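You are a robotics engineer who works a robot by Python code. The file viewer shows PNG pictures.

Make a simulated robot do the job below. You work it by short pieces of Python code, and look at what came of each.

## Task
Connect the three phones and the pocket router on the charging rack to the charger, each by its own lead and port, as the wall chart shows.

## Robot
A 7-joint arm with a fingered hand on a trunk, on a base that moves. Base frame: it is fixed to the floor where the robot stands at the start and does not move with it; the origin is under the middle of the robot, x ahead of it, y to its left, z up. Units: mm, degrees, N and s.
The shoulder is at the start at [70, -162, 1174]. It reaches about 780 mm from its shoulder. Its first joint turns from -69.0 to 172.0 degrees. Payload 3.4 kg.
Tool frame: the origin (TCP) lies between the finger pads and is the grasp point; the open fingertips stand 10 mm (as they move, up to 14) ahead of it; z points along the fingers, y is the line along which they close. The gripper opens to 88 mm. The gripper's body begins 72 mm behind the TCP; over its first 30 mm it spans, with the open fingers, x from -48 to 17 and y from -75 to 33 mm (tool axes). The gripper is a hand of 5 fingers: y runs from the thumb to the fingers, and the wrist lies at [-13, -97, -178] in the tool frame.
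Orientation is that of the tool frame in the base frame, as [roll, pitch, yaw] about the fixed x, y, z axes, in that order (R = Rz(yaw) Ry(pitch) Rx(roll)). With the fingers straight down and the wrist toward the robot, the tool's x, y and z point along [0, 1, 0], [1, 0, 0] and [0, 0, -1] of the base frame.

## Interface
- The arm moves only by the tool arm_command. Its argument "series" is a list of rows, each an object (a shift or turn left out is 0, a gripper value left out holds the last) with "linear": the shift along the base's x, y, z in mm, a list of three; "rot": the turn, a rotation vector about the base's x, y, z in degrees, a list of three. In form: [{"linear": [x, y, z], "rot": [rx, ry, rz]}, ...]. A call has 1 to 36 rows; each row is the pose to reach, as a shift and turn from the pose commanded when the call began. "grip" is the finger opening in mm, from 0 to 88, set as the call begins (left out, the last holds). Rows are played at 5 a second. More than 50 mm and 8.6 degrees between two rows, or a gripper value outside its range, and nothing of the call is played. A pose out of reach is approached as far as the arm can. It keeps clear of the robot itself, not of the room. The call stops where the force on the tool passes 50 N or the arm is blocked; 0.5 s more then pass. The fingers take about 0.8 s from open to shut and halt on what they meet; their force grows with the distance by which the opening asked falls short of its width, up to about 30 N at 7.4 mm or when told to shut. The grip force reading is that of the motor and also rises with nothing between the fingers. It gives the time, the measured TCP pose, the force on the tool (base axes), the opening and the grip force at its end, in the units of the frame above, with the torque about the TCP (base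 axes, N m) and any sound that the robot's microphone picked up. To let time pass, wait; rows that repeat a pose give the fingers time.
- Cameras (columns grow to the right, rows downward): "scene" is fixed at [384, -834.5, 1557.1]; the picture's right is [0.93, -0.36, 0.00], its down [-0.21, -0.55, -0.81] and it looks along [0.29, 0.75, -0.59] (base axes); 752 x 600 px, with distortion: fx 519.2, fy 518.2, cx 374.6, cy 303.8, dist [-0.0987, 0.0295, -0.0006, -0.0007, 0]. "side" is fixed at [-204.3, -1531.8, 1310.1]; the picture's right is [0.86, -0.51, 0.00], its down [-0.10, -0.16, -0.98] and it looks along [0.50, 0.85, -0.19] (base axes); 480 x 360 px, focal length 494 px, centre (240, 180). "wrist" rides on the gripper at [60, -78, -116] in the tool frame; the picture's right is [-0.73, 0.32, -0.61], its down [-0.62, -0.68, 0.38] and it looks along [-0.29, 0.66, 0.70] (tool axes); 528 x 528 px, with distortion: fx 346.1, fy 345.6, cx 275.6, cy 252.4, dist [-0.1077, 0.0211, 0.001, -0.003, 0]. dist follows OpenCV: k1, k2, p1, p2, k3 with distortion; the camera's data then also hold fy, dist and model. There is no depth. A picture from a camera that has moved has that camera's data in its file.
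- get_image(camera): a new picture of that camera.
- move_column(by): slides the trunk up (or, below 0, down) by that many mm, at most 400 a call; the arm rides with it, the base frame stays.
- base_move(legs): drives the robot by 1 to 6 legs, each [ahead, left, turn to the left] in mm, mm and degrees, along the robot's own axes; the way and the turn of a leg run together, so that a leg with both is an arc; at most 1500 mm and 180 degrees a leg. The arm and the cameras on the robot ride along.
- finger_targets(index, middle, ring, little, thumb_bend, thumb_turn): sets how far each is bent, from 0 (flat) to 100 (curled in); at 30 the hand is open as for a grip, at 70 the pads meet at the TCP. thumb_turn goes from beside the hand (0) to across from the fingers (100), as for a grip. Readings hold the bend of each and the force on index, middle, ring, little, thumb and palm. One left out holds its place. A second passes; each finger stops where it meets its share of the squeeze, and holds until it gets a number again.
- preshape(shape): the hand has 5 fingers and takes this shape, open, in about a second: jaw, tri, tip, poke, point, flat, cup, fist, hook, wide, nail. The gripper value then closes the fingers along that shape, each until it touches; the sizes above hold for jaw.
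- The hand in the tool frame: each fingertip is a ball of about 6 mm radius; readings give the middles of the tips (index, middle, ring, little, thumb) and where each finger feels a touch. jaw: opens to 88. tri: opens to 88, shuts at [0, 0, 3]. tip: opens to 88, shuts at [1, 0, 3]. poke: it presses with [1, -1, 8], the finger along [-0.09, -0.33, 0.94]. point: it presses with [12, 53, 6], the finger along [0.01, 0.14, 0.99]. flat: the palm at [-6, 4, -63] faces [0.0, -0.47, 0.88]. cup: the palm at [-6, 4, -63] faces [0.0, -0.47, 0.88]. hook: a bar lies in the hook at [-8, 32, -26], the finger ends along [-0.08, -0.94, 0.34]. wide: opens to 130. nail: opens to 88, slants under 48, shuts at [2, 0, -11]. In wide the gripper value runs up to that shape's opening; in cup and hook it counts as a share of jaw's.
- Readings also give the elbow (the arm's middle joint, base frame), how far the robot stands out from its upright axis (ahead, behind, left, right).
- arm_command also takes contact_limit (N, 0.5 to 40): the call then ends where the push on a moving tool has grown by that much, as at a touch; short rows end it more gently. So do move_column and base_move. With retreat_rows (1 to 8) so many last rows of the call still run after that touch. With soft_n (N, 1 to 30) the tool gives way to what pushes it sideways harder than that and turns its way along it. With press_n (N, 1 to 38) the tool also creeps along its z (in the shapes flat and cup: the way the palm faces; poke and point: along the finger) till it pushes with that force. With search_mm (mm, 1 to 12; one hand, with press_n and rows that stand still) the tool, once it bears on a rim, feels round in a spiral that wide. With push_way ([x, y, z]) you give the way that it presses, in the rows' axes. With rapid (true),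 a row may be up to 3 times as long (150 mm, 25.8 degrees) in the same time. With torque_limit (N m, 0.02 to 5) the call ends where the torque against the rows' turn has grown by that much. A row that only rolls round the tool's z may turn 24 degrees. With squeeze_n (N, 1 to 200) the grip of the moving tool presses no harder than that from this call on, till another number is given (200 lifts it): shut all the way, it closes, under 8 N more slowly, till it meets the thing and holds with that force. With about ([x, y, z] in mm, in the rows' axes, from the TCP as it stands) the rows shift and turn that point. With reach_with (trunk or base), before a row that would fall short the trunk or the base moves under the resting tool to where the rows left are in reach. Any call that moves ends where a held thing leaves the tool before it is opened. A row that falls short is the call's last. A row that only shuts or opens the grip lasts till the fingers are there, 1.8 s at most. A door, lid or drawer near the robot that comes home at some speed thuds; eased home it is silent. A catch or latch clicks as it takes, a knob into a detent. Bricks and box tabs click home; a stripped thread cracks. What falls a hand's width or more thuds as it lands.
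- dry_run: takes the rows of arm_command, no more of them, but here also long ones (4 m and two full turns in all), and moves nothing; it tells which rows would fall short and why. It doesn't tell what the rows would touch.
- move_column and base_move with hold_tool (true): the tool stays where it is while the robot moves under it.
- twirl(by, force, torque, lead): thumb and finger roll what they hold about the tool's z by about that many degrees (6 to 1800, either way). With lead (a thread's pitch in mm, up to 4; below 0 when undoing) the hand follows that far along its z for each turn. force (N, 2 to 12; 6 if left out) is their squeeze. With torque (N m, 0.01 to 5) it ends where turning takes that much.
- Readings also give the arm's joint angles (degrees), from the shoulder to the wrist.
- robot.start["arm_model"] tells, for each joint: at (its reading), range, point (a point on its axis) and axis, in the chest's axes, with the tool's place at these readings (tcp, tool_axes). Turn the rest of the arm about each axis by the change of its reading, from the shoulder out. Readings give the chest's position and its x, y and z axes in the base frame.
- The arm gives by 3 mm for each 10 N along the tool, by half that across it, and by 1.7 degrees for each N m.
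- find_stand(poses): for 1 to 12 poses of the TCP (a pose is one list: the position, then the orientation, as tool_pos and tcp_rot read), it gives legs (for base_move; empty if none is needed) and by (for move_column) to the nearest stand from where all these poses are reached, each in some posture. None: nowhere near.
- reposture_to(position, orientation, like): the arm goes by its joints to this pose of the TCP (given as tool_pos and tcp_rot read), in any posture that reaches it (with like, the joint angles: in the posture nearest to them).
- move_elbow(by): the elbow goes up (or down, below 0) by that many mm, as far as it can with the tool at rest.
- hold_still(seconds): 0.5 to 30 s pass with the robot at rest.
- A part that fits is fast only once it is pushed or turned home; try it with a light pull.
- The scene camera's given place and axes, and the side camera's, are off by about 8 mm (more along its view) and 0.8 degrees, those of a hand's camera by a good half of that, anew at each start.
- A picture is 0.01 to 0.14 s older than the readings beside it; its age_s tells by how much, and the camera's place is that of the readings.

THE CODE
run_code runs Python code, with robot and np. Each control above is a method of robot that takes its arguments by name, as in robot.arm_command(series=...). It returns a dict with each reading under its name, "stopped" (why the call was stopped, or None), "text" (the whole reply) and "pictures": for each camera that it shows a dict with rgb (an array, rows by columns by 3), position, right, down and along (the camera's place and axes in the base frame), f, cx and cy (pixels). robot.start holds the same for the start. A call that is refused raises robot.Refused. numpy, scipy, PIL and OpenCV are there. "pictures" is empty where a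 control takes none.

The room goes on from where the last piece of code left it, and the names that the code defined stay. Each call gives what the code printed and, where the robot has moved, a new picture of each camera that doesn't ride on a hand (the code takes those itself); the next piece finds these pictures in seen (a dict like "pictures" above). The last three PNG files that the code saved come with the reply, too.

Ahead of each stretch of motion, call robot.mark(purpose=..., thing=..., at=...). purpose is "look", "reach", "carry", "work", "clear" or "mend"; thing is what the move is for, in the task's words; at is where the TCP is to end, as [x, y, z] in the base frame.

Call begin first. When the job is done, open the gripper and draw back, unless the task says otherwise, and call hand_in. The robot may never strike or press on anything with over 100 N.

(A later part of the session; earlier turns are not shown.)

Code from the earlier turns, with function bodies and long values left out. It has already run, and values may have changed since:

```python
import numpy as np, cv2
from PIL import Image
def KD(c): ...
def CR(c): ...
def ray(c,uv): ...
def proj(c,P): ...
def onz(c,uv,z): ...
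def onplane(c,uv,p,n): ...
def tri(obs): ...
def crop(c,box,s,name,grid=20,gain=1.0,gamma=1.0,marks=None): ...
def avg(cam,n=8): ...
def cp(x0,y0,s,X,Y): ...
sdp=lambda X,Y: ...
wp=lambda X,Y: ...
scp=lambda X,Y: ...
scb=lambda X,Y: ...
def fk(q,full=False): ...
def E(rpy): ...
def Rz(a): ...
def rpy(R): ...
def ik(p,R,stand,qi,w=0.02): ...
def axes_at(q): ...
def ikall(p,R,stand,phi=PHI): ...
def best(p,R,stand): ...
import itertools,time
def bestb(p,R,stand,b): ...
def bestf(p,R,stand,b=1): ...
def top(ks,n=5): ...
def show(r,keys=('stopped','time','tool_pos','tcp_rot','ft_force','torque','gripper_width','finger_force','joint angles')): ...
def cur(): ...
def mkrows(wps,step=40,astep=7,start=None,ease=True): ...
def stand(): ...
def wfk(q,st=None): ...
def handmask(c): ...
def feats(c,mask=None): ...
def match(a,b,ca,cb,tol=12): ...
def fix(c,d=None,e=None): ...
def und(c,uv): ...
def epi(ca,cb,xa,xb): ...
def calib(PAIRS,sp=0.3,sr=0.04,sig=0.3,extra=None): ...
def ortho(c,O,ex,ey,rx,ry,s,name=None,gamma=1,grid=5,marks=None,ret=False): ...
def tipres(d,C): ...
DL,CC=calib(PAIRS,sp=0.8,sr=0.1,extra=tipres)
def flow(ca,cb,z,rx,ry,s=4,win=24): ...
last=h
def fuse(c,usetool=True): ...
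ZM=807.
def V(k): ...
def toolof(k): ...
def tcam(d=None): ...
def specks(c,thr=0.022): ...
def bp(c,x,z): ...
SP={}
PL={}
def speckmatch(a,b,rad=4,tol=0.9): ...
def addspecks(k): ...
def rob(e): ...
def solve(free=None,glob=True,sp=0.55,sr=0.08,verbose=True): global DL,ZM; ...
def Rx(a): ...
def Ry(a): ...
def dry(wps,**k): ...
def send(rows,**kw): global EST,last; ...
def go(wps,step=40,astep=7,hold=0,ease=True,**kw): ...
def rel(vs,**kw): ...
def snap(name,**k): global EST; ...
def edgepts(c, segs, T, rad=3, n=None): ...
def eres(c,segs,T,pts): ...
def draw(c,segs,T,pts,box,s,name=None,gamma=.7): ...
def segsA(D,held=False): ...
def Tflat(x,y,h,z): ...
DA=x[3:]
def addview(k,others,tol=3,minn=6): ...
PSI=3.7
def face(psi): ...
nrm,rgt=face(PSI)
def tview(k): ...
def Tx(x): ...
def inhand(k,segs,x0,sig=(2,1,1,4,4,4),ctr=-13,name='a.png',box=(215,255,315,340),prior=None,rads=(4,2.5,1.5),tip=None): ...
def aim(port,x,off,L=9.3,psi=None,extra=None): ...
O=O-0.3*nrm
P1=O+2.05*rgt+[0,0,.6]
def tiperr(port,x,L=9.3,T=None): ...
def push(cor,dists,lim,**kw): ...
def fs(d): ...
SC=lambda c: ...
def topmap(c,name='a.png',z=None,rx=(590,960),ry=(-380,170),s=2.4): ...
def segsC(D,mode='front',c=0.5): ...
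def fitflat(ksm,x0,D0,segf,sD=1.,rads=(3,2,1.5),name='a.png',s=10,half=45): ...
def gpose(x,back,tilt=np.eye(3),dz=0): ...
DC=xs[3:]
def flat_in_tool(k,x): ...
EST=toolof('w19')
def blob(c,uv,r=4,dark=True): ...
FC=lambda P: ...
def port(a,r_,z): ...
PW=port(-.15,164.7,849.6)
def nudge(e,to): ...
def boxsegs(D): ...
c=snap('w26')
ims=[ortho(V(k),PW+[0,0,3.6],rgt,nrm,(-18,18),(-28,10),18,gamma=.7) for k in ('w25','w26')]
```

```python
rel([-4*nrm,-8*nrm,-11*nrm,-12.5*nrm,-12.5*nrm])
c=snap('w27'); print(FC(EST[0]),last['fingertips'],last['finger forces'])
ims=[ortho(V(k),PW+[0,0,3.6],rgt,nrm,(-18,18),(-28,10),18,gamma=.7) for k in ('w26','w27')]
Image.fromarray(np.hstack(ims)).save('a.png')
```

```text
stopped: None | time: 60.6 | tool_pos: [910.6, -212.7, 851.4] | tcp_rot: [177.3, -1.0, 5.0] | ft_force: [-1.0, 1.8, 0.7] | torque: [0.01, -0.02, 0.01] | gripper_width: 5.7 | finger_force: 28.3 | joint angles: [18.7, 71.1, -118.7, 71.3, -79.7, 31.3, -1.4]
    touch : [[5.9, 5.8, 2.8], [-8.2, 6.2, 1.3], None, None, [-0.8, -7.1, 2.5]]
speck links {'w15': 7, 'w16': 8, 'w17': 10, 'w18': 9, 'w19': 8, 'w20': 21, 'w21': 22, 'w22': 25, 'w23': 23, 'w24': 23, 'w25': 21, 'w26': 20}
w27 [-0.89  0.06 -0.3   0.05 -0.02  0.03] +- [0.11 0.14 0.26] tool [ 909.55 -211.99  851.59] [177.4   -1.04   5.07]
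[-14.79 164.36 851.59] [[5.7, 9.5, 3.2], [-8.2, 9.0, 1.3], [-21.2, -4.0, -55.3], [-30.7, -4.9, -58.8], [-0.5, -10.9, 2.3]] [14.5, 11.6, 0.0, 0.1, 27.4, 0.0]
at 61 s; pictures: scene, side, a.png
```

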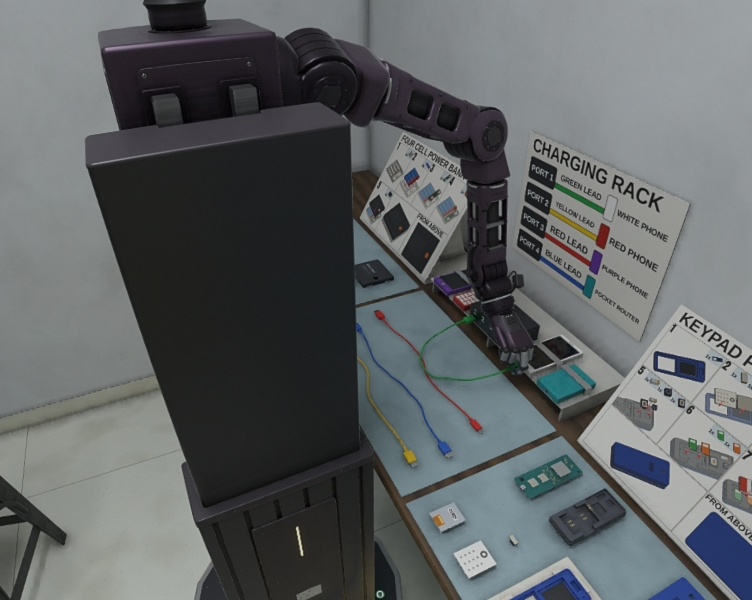

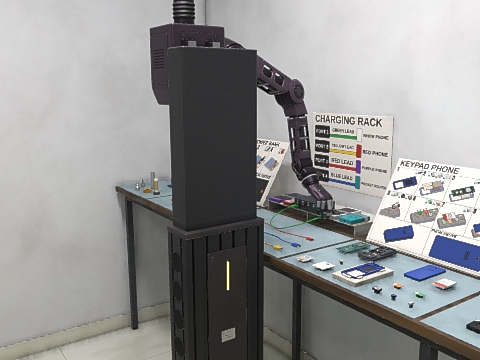

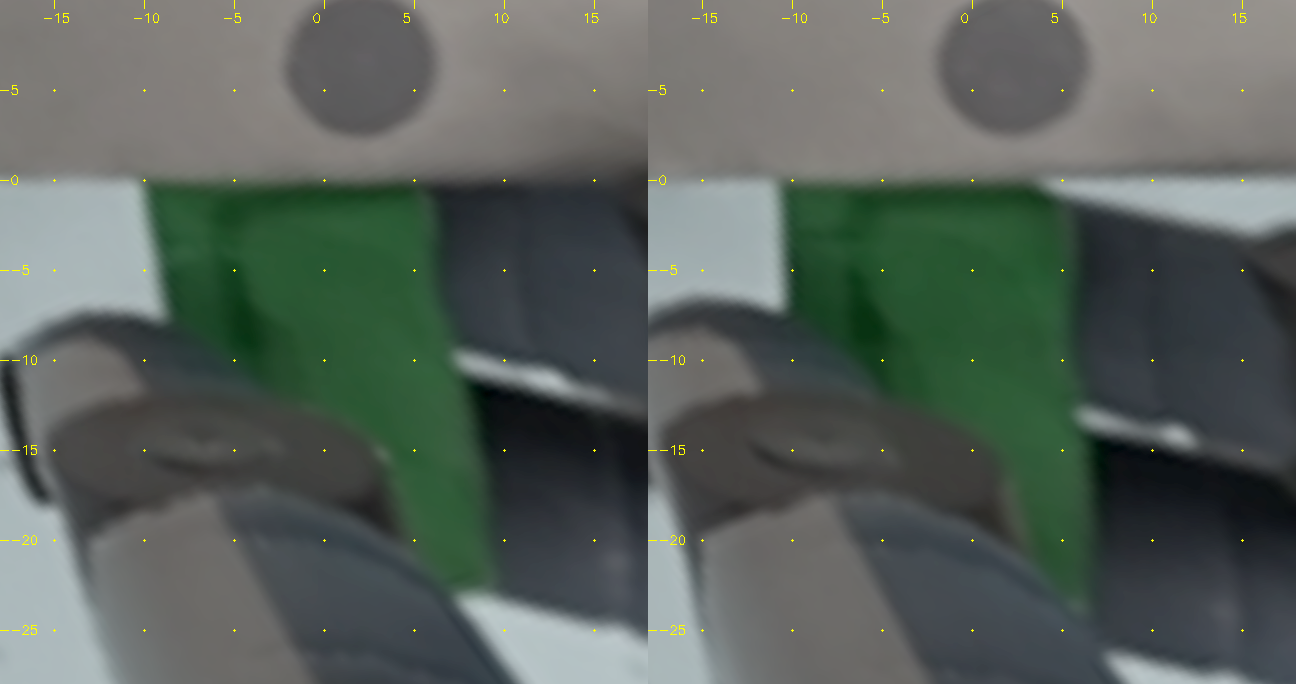

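```python
robot.mark(purpose='clear',thing='green lead, phone plug',at=[900,-212,885])
send([{'linear':[0,0,0]}],grip=26)
robot.mark(purpose='mend',thing='green lead, charger plug: press it flush',at=[896.5,-49,858.4])
Rp=E([180,0,PSI])@Ry(12)
pt=P1-17.3*nrm-1.5*rgt+[0,0,2.8]
go([(EST[0]-5*nrm+[0,0,26],None),(pt-6*nrm+[0,0,28]+30*rgt,Rp),(pt+[0,0,13],Rp)],step=30)
c=snap('w28'); crop(c,(0,0,528,528),2,'b.png',50,gamma=.8)
ims=[draw(c,boxsegs(DA),(P1-g*nrm,E([180,0,PSI])),[],(200,260,310,360),9) for g in (2.2,)]
ims.append(ortho(c,P1+[0,0,4.4],rgt,nrm,(-18,18),(-40,10),18,gamma=.7)[:900])
Image.fromarray(np.hstack(ims)).save('a.png'); print(FC(EST[0]),FC(P1),rpy(EST[1]))
```

```text
stopped: None | time: 62.0 | tool_pos: [909.7, -213.6, 851.4] | tcp_rot: [177.3, -1.0, 5.0] | ft_force: [0.0, -0.4, 0.4] | torque: [-0.02, -0.01, -0.02] | gripper_width: 27.4 | finger_force: 0.0 | joint angles: [18.7, 71.1, -118.7, 71.4, -79.7, 31.2, -1.4]
    mean force : [-0.49, 0.44, 0.03]
stopped: None | time: 64.8 | tool_pos: [898.4, -51.4, 874.0] | tcp_rot: [-179.9, -12.2, 3.6] | ft_force: [0.2, -0.9, 0.3] | torque: [-0.01, 0.03, 0.03] | gripper_width: 27.4 | finger_force: 0.0 | joint angles: [37.1, 70.4, -111.0, 75.8, -96.9, 55.8, 19.9]
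speck links {'w4': 7, 'w5': 7, 'w6': 10, 'w7': 7, 'w8': 31, 'w9': 18, 'w10': 27, 'w11': 24, 'w12': 25, 'w13': 27, 'w14': 26, 'w15': 30}
w28 [-0.36  0.49 -1.    0.03 -0.01  0.05] +- [0.1  0.18 0.15] tool [897.88 -50.34 873.8 ] [-179.92  -12.17    3.76]
[-16.     2.29 873.8 ] [ -0.     2.05 855.6 ] [-179.92  -12.17    3.76]
at 65 s; pictures: scene, side, b.png, a.png
```

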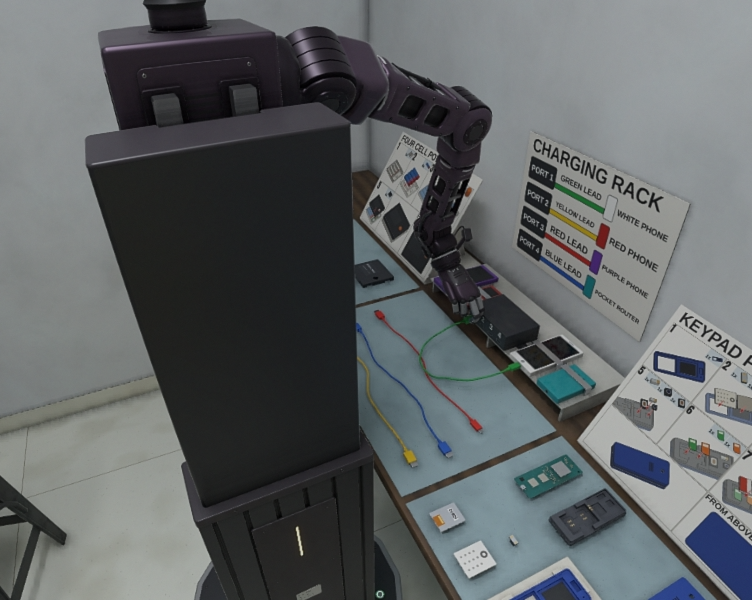

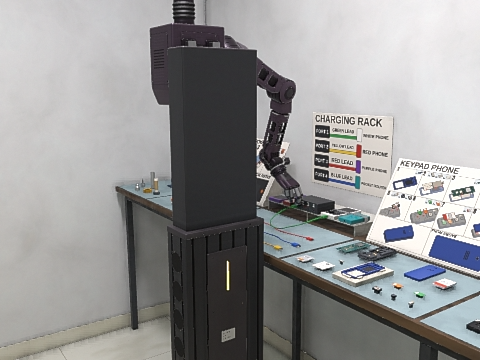

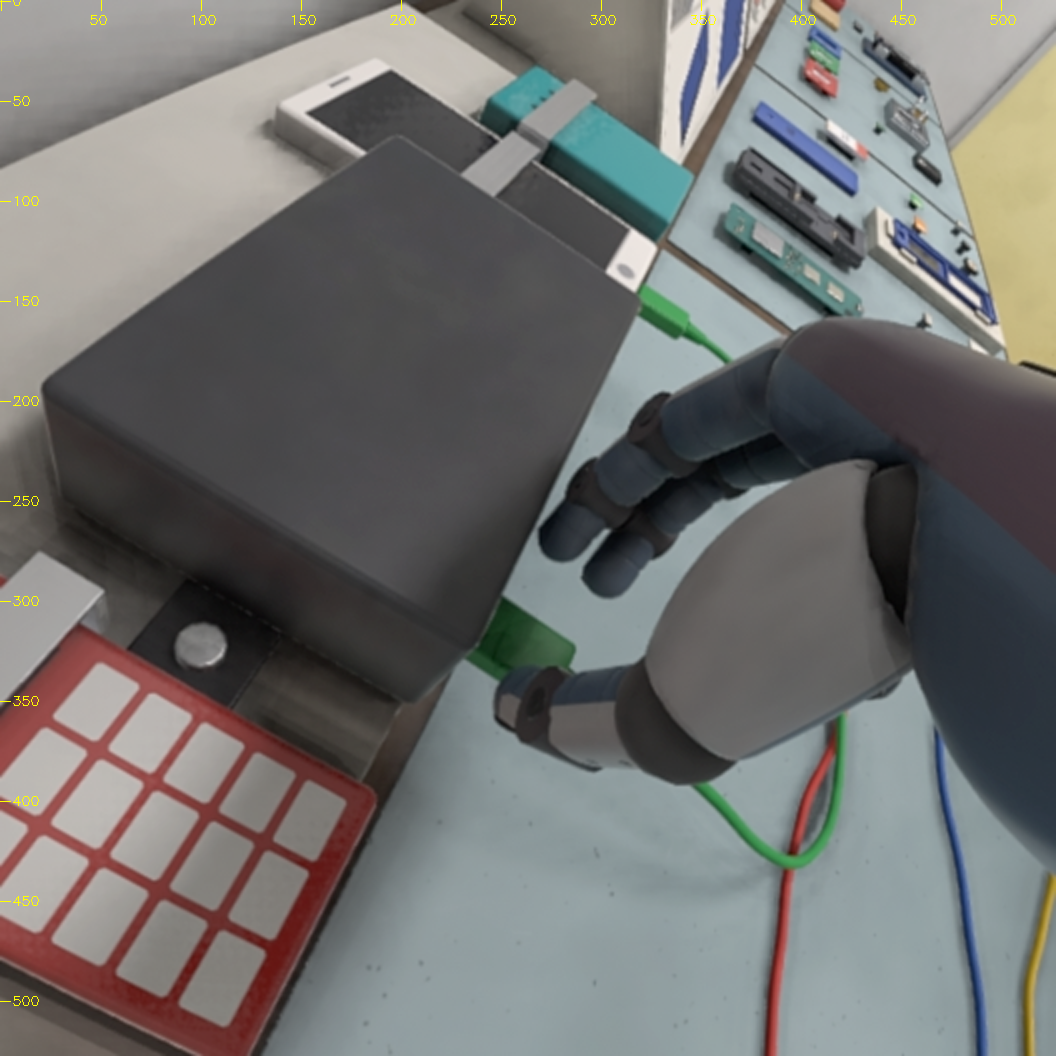

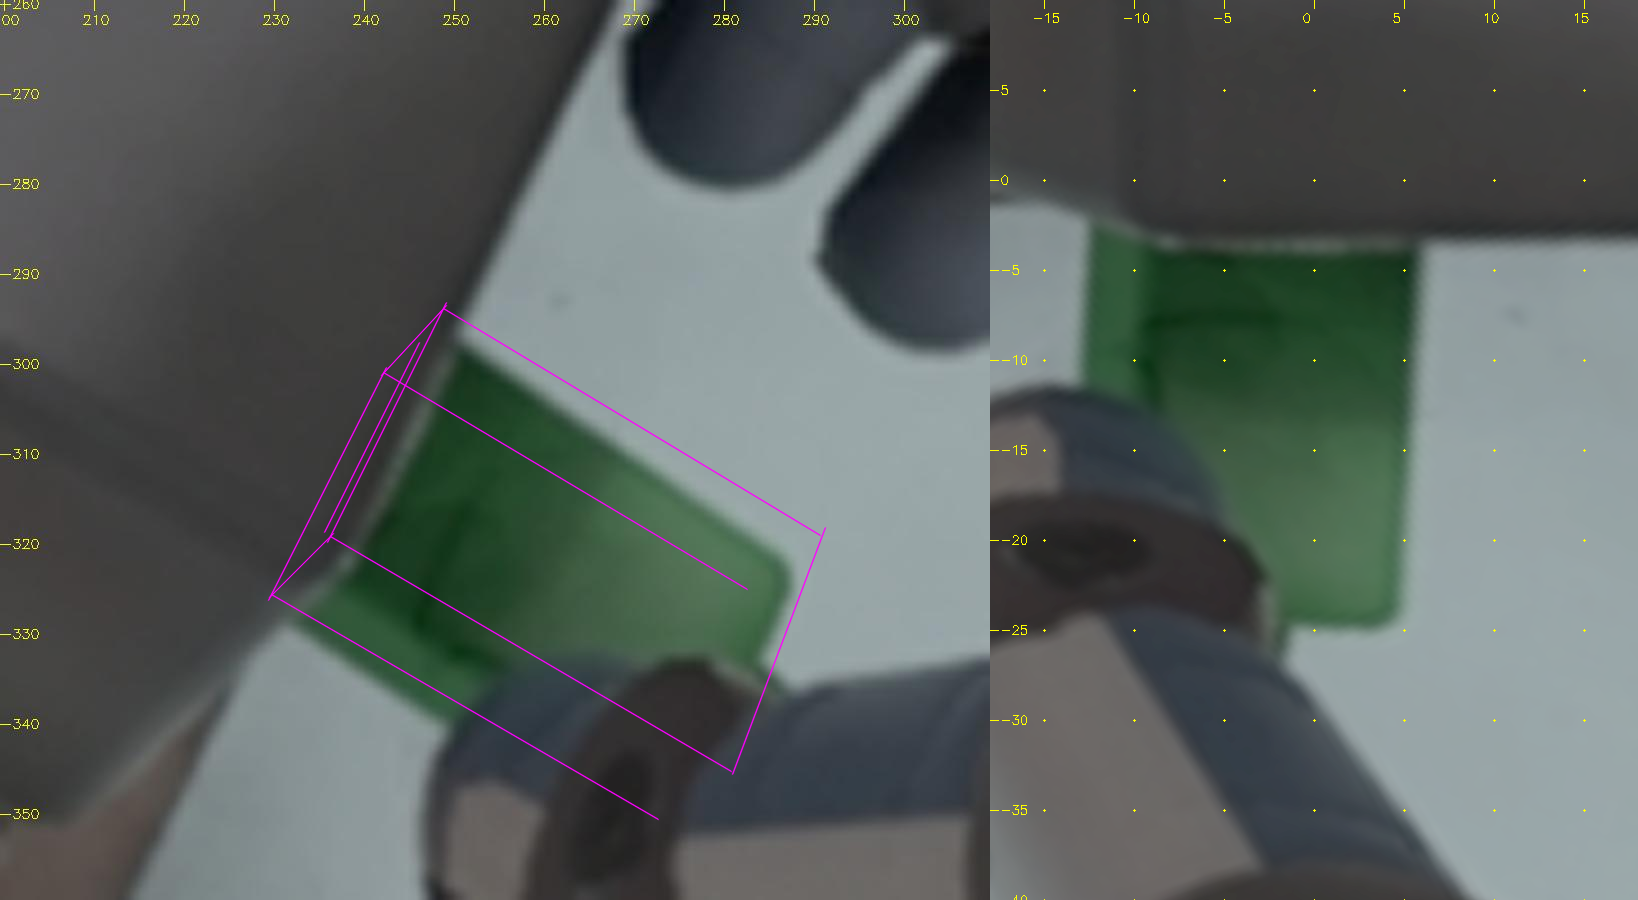

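```python
go([(port(-16.8,0.2,858.3),Rp)],step=8)
send([{'linear':[0,0,0]}],grip=0,squeeze_n=28)
c=snap('w29'); print(FC(EST[0]),last['fingertips'],last['finger forces'])
crop(c,(200,230,340,360),7,'b.png',10,gamma=.8)
```

```text
stopped: None | time: 65.6 | tool_pos: [896.5, -48.4, 855.3] | tcp_rot: [-179.8, -12.0, 3.7] | ft_force: [0.0, 1.2, -0.4] | torque: [0.0, 0.01, -0.04] | gripper_width: 27.4 | finger_force: 0.1 | joint angles: [36.9, 66.3, -113.7, 70.4, -93.5, 53.3, 18.0]
stopped: None | time: 67.0 | tool_pos: [895.9, -49.5, 855.5] | tcp_rot: [-179.8, -12.0, 3.7] | ft_force: [-0.6, -0.9, 0.6] | torque: [0.03, -0.03, -0.04] | gripper_width: 11.7 | finger_force: 28.0 | joint angles: [36.9, 66.4, -113.7, 70.5, -93.6, 53.4, 18.1]
    mean force : [-0.21, -0.29, -0.04]
    touch : [[8.6, 7.8, 2.8], [-7.9, 7.0, 1.7], None, None, [0.2, -9.0, 1.5]]
speck links {'w2': 6, 'w4': 7, 'w5': 7, 'w6': 10, 'w7': 7, 'w8': 28, 'w9': 20, 'w10': 28, 'w11': 24, 'w12': 24, 'w13': 27, 'w14': 27, 'w15': 31, 'w28': 41}
w29 [-0.29 -0.12  0.35 -0.04 -0.05 -0.02] +- [0.08 0.15 0.14] tool [895.9  -48.95 856.7 ] [-179.94  -12.05    3.71]
[-17.89   0.78 856.7 ] [[7.6, 10.1, 3.0], [-8.4, 9.8, 1.3], [-20.9, -6.4, -49.1], [-30.0, -6.9, -53.8], [0.7, -11.7, 1.4]] [15.4, 11.2, 0.0, 0.0, 25.3, 0.0]
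at 67 s; pictures: scene, side, b.png
```

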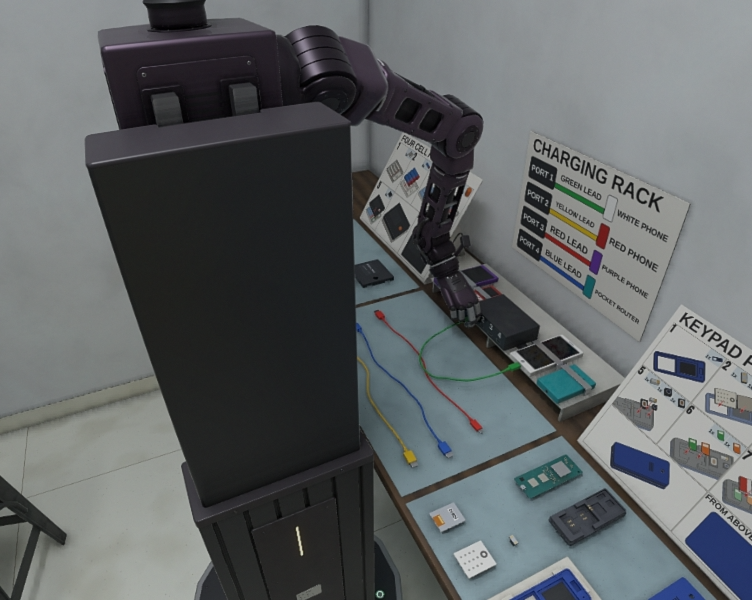

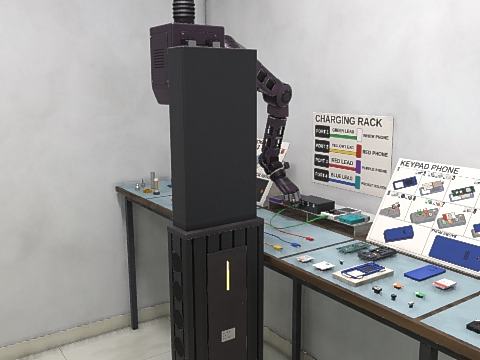

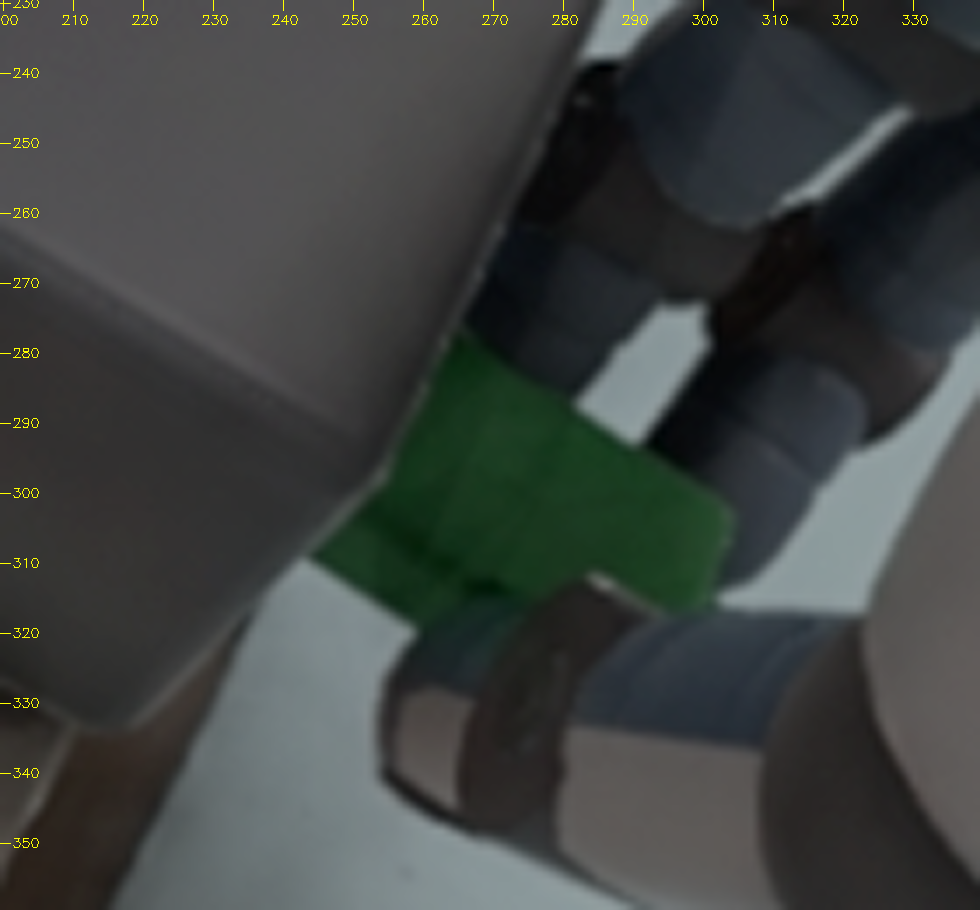

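```python
send([{'linear':[0,0,0]}]*8,press_n=19,push_way=[float(v) for v in nrm])
c=snap('w30'); print(FC(EST[0]),last['fingertips'],last['finger forces'])
f=-np.dot(last['ft_force'],nrm)
rel([-f*.72*t*nrm for t in (.35,.7,1,1)])
c=snap('w31'); print(FC(EST[0]),last['fingertips'],last['finger forces'])
ims=[ortho(V(k),P1+[0,0,4.4],rgt,nrm,(-16,14),(-30,4),16,gamma=.7) for k in ('w29','w30','w31')]
Image.fromarray(np.hstack(ims)).save('a.png')
```

```text
stopped: None | time: 69.0 | tool_pos: [903.1, -50.5, 855.4] | tcp_rot: [180.0, -11.4, 3.7] | ft_force: [-16.7, -4.9, 1.9] | torque: [-0.02, 0.01, -0.03] | gripper_width: 9.4 | finger_force: 27.8 | joint angles: [36.1, 66.0, -113.0, 67.4, -91.0, 53.1, 13.9]
    mean force : [-12.83, -4.18, 1.09]
    touch : [[4.7, 7.7, 3.2], [-9.5, 6.7, 2.4], None, None, [-3.3, -8.3, 1.7]]
speck links {'w2': 6, 'w4': 7, 'w5': 7, 'w6': 8, 'w7': 7, 'w8': 26, 'w9': 17, 'w10': 25, 'w11': 24, 'w12': 24, 'w13': 25, 'w14': 23, 'w15': 24, 'w28': 36, 'w29': 38}
w30 [-0.44  0.57  0.61  0.01 -0.07  0.04] +- [0.08 0.14 0.15] tool [902.22 -48.71 856.81] [179.98 -11.49   3.7 ]
[-11.57   0.95 856.81] [[5.5, 9.8, 2.5], [-8.6, 9.8, 3.1], [-20.9, -3.7, -54.8], [-31.1, -3.6, -58.9], [-3.6, -12.6, 2.0]] [14.8, 14.6, 0.0, 0.1, 25.8, 0.0]
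stopped: None | time: 69.9 | tool_pos: [900.2, -49.2, 856.0] | tcp_rot: [-179.9, -12.0, 3.7] | ft_force: [-0.1, -1.7, 2.5] | torque: [-0.01, 0.0, 0.05] | gripper_width: 9.4 | finger_force: 28.0 | joint angles: [36.6, 66.5, -113.4, 69.9, -93.4, 53.4, 17.2]
    touch : [[5.4, 7.6, 3.5], [-9.2, 7.0, 3.6], None, None, [-0.6, -9.1, 2.3]]
speck links {'w2': 6, 'w4': 7, 'w5': 7, 'w6': 10, 'w7': 7, 'w8': 28, 'w9': 18, 'w10': 28, 'w11': 25, 'w12': 25, 'w13': 27, 'w14': 27, 'w15': 30, 'w28': 40, 'w29': 41, 'w30': 39}
w31 [-0.02 -0.49  0.68 -0.06 -0.    0.08] +- [0.07 0.14 0.14] tool [899.61 -48.72 856.96] [-179.95  -11.99    3.86]
[-14.17   0.78 856.96] [[5.5, 9.8, 2.5], [-8.6, 9.8, 3.1], [-20.9, -3.7, -54.8], [-31.1, -3.6, -58.9], [-0.7, -11.3, 2.5]] [13.8, 12.3, 0.0, 0.0, 24.9, 0.1]
at 70 s; pictures: scene, side, a.png
```

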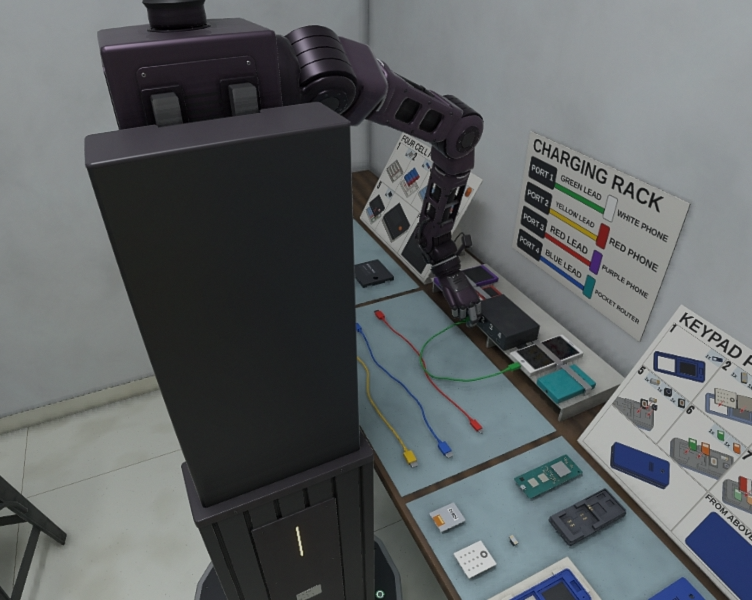

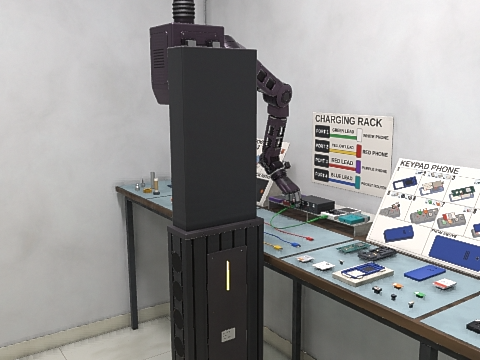

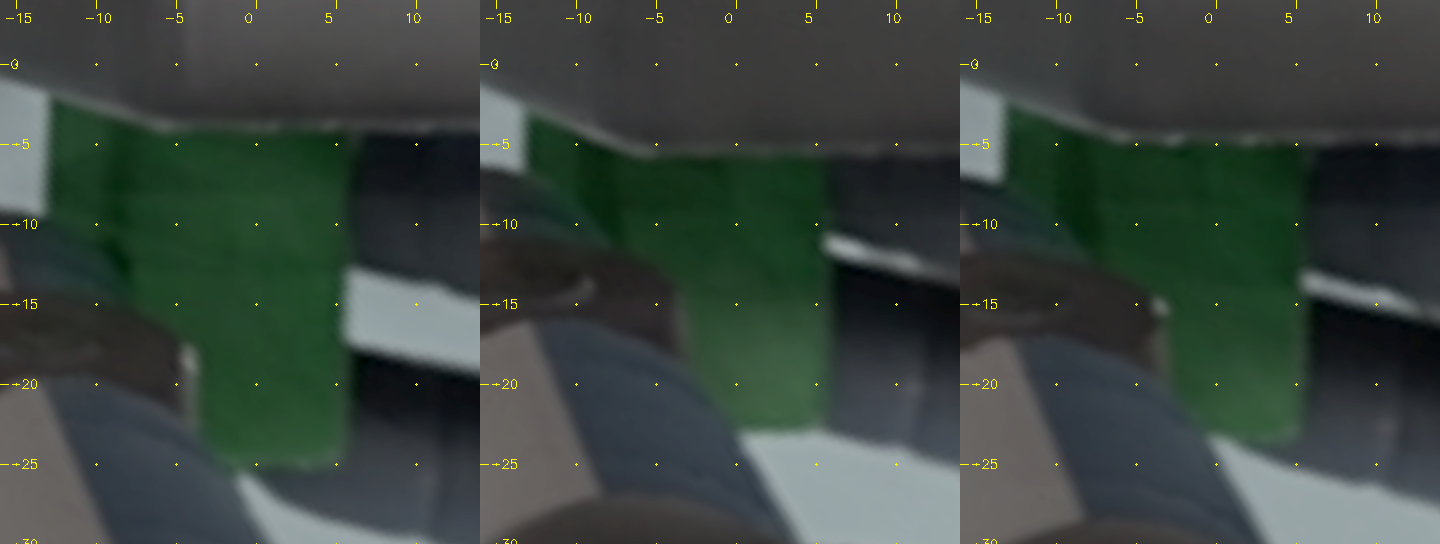

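```python
robot.mark(purpose='clear',thing='green lead, charger plug',at=[890,-48,885])
send([{'linear':[0,0,0]}],grip=26)
robot.mark(purpose='reach',thing='red lead, charger plug',at=[745,96,812])
TA=Rx(-.5)@Ry(5)
wps=[(EST[0]-7*nrm+[0,0,26],None),([795,40,885],E([180,0,58])@TA)]
dry(wps+[([745,96,840],E([180,0,96])@TA),([745,96,811],None)])
go(wps,step=30)
c=snap('w32'); crop(c,(0,0,528,528),2,'b.png',50,gamma=.8)
S=avg('scene',8); topmap(SC(S))
```

```text
stopped: None | time: 71.3 | tool_pos: [898.2, -49.7, 857.0] | tcp_rot: [-179.9, -12.0, 3.6] | ft_force: [0.6, -0.7, 0.2] | torque: [-0.02, 0.02, 0.0] | gripper_width: 27.5 | finger_force: 0.1 | joint angles: [36.6, 66.4, -113.3, 69.9, -93.3, 53.4, 17.3]
    mean force : [0.15, -0.39, 0.51]
16 rows: every row is in reach
stopped: None | time: 73.8 | tool_pos: [794.8, 40.2, 884.0] | tcp_rot: [179.3, -4.7, 57.7] | ft_force: [-0.3, -0.3, 0.5] | torque: [0.0, -0.02, -0.01] | gripper_width: 26.8 | finger_force: 0.0 | joint angles: [48.7, 62.1, -117.6, 97.3, -132.1, 72.9, 12.0]
speck links {'w2': 8, 'w3': 39, 'w4': 35, 'w5': 36, 'w6': 19, 'w7': 21, 'w8': 40, 'w9': 16, 'w10': 14, 'w11': 12, 'w12': 12, 'w13': 13, 'w14': 12, 'w15': 14, 'w28': 19, 'w29': 20, 'w30': 20, 'w31': 21}
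w32 [-0.67 -0.25  0.15  0.01 -0.03 -0.02] +- [0.08 0.07 0.07] tool [793.52  41.03 884.81] [179.31  -4.77  57.68]
at 74 s; pictures: scene, side, b.png, a.png
```

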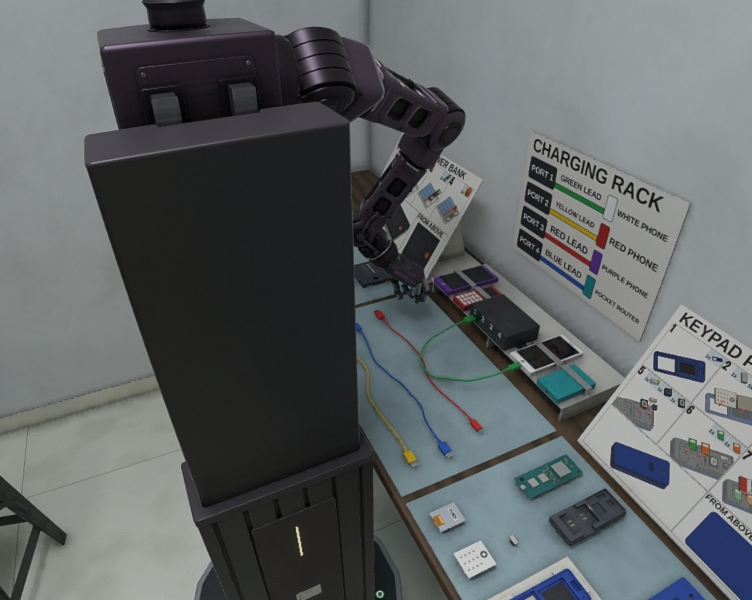

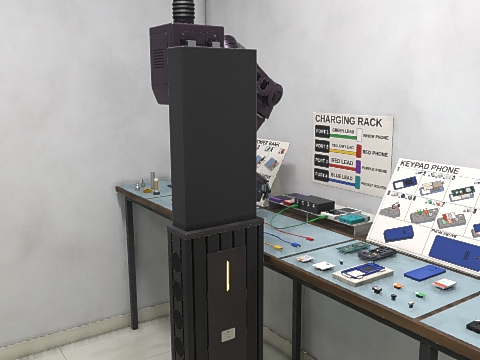

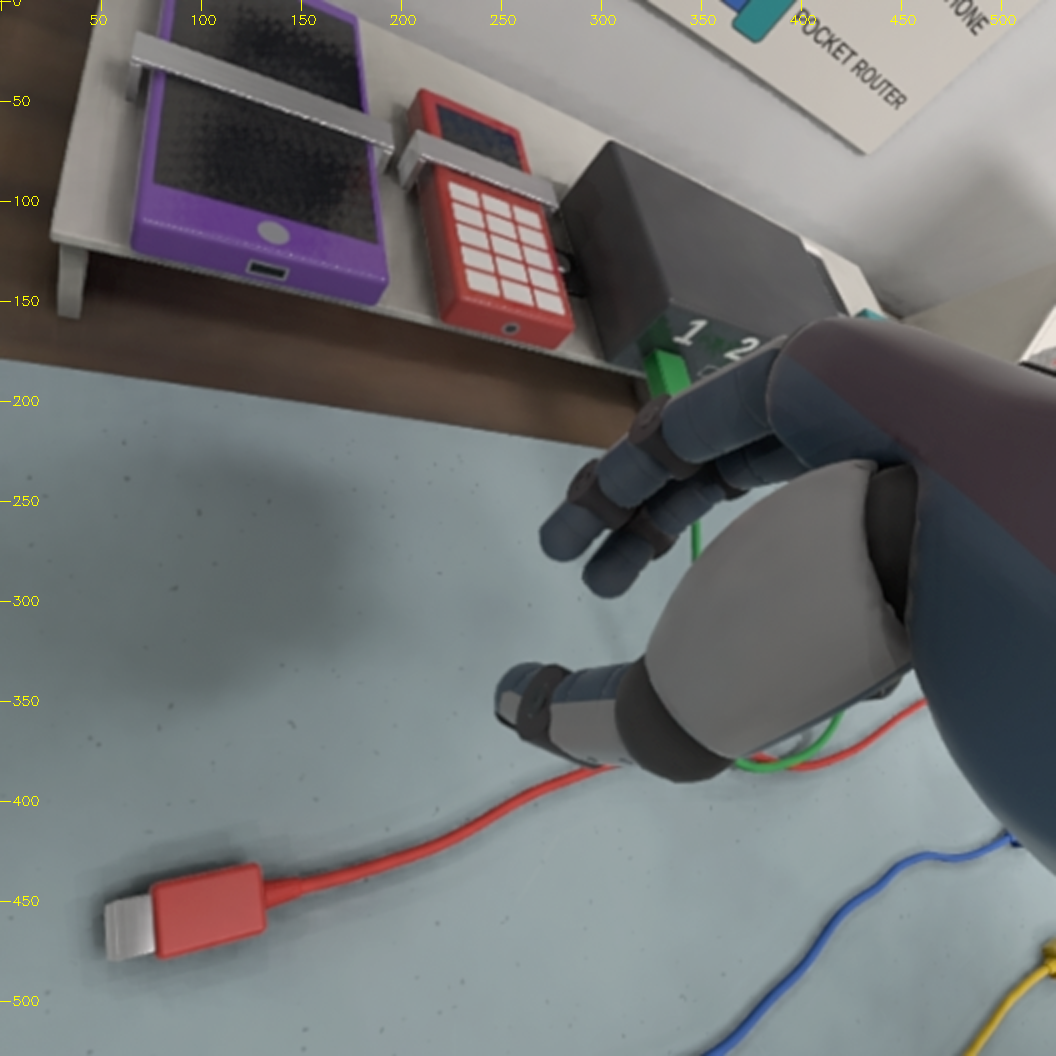

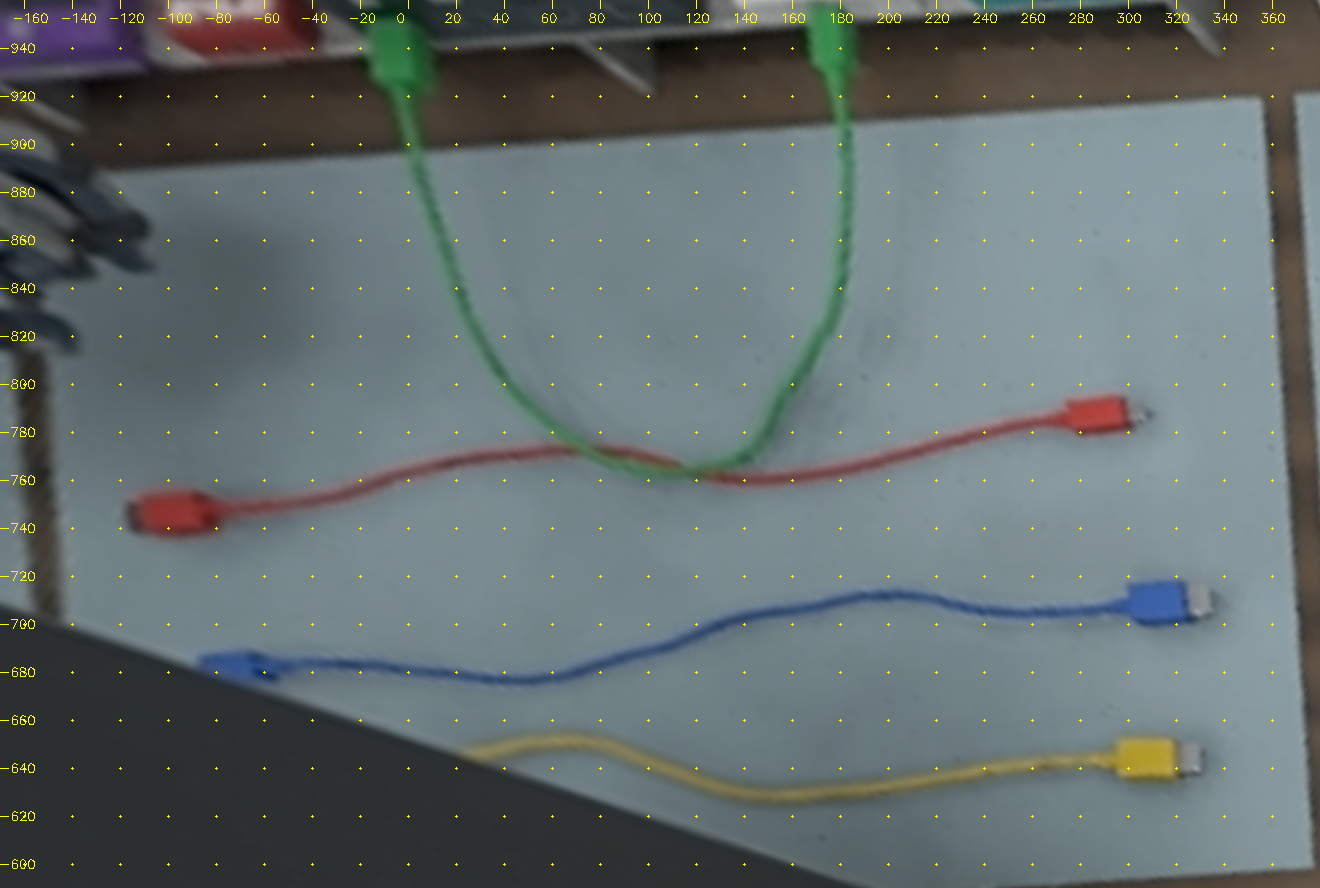

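```python
def drop(ks):
    for k in ks:
        SP.pop(k,None)
        for p in [p for p in PL if k in p]: del PL[p]
drop(['w4','w7','w11','w12','w13','w14','w18','w21','w22','w23','w24','w25','w26','w27','w30','w31'])
addview('w32',['w3','w8','w0'])
t=time.time(); solve(list(SP),verbose=False); print(time.time()-t,DL,ZM); EST=toolof('w32')
ims=[ortho(V(k),O,rgt,[0,0,1],(-180,115),(-18,28),5,grid=10,gamma=.7) for k in ('w32','w8','w3')]
Image.fromarray(np.vstack(ims)).save('b.png')
ims=[ortho(V('w8'),O,rgt,[0,0,1],(-10,105),(-8,8),13,grid=2,gamma=.7),ortho(V('w32'),O,rgt,[0,0,1],(-145,-30),(-12,4),13,grid=2,gamma=.7),ortho(V('w8'),O,rgt,[0,0,1],(-145,-30),(-12,4),13,grid=2,gamma=.7),ortho(V('w3'),O,rgt,[0,0,1],(-145,-30),(-12,4),13,grid=2,gamma=.7)]
Image.fromarray(np.vstack(ims)).save('c.png')
def segsAf(D,m):
    s=segsA(D,False); return s[:4]+s[5:7] if m=='top' else s
xr=fitflat([('w32','top'),('w5','top'),('w3','top')],[743.4,109,96],DA,segsAf,sD=.1)
```

```text
13.883702278137207 [-4.65  4.74  3.58 -0.2   0.02 -0.09] 803.1039414046867
flat fit [745.07 108.67  95.58   6.01   1.99   9.26   7.29   4.62  23.39] 0.11
at 74 s; pictures: b.png, c.png, a.png
```

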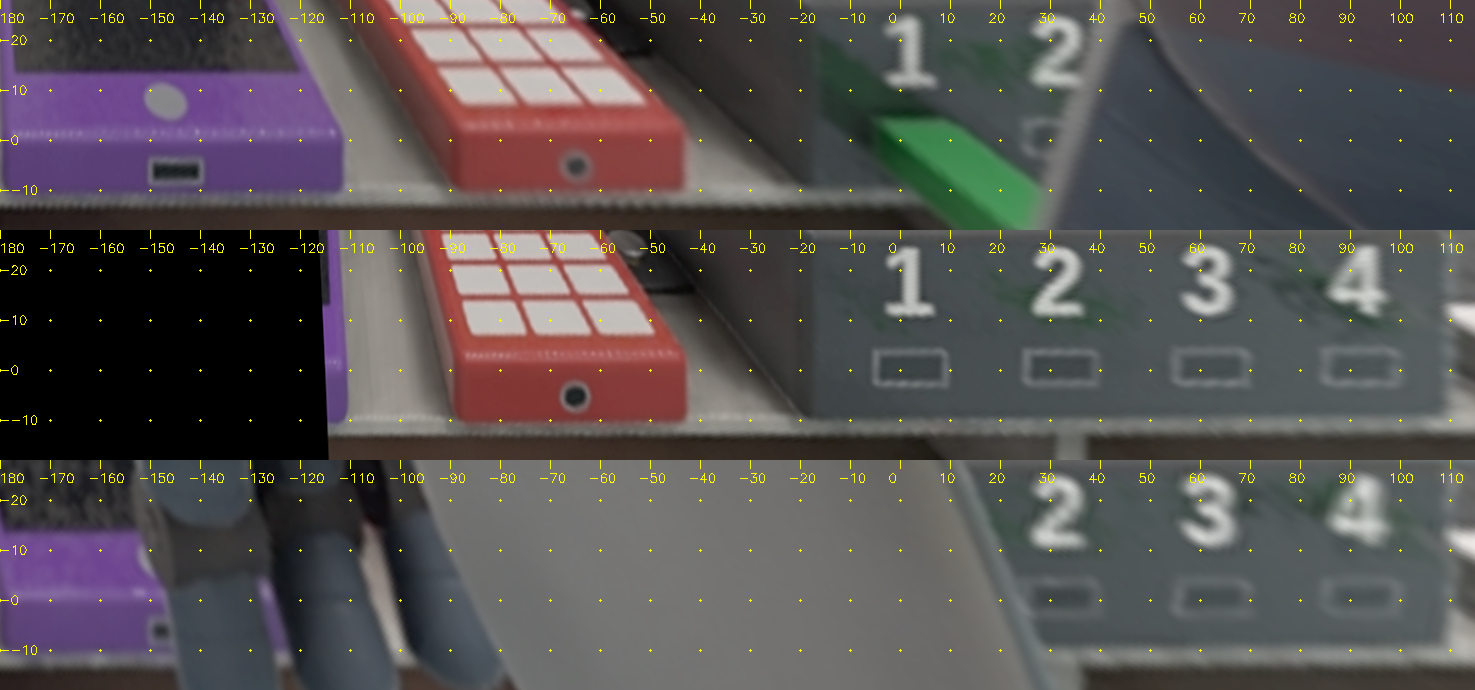

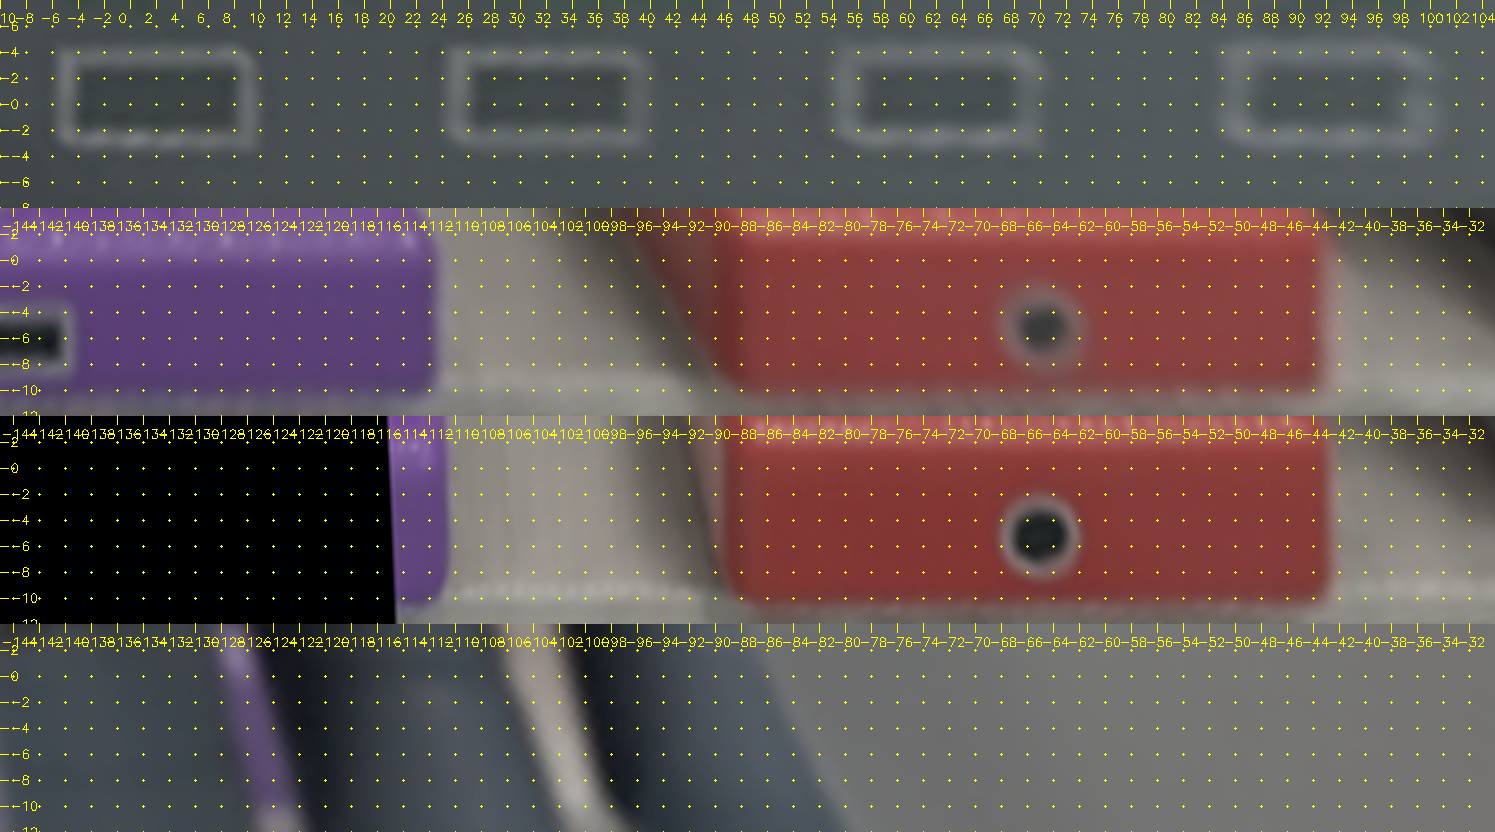

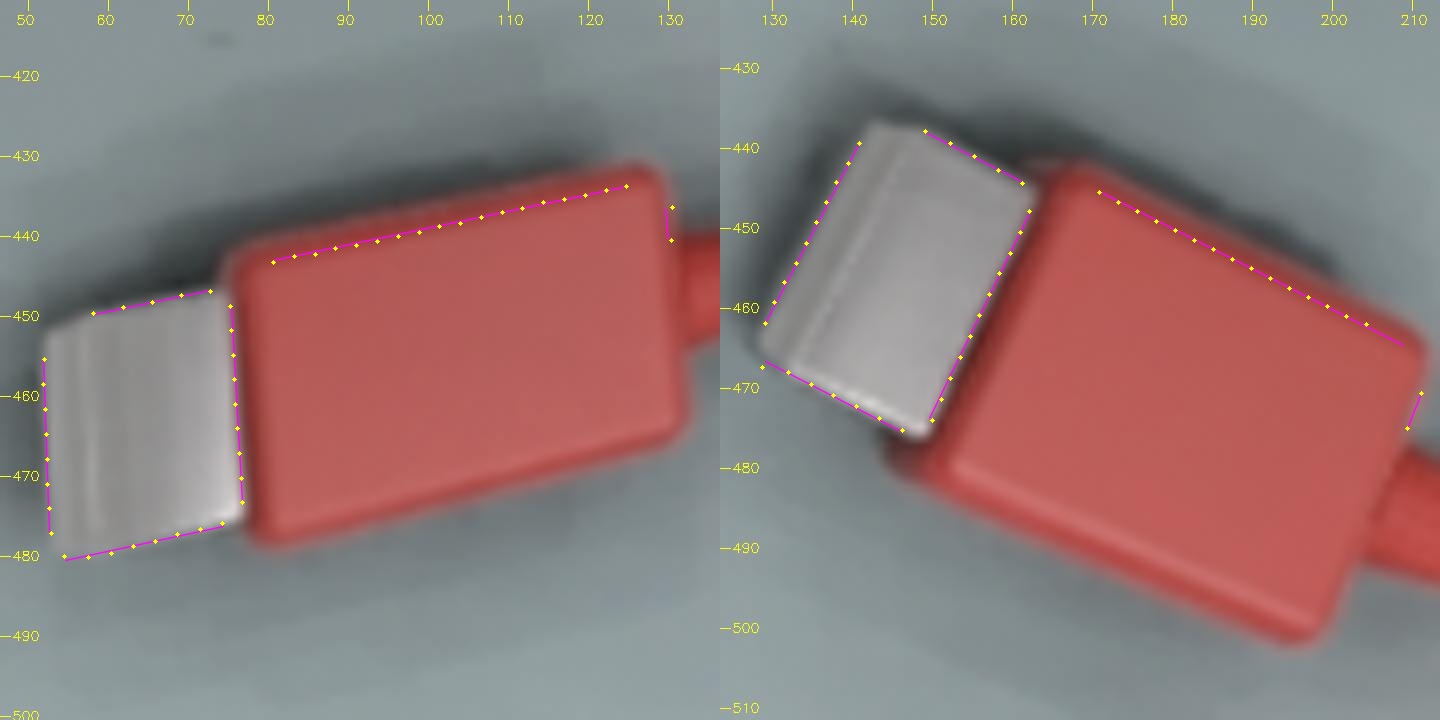

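```python
PA=[port(0,1.8+30*i,855.5) for i in range(4)]; PRED=port(-.1,-65.0,849.8); PPUR=port(-.1,-144.8,848.9); PROU=port(0.2,249.2,850.8)
TA=Rx(-2)@Ry(10)
pg,Rg=gpose(xr,14.2,TA); print(pg)
wps=[(pg+[0,0,30],Rg),(pg+[0,0,5],Rg)]
dry(wps); go(wps,step=25)
c=snap('w33'); print('off',pg-EST[0],last['fingertips'])
xr=fitflat([('w33','f'),('w32','top')],xr[:3],DA,segsAf,sD=.1)
```

```text
[746.45  94.54 812.6 ]
8 rows: every row is in reach
stopped: None | time: 75.8 | tool_pos: [744.8, 92.4, 816.7] | tcp_rot: [178.4, -10.0, 96.1] | ft_force: [-0.2, 0.7, -0.7] | torque: [0.0, -0.03, 0.04] | gripper_width: 26.8 | finger_force: 0.0 | joint angles: [43.8, 46.1, -126.8, 85.6, -160.2, 69.2, 8.4]
speck links {'w2': 6, 'w3': 39, 'w5': 33, 'w6': 27, 'w8': 13, 'w9': 8, 'w15': 8, 'w28': 8, 'w29': 9, 'w32': 28}
w33 [ 0.03  0.07  0.48  0.03 -0.04 -0.02] +- [0.06 0.07 0.07] tool [744.69  92.75 817.98] [178.31  -9.99  96.06]
off [ 1.77  1.79 -5.37] [[7.4, 18.7, 4.2], [-7.9, 18.6, 2.7], [-21.1, -6.6, -46.6], [-29.7, -6.8, -52.3], [0.8, -18.8, 1.7]]
flat fit [745.36 108.67  96.34   6.13   2.04   9.21   7.93   4.24  23.43] 0.16
at 76 s; pictures: scene, side, a.png
```

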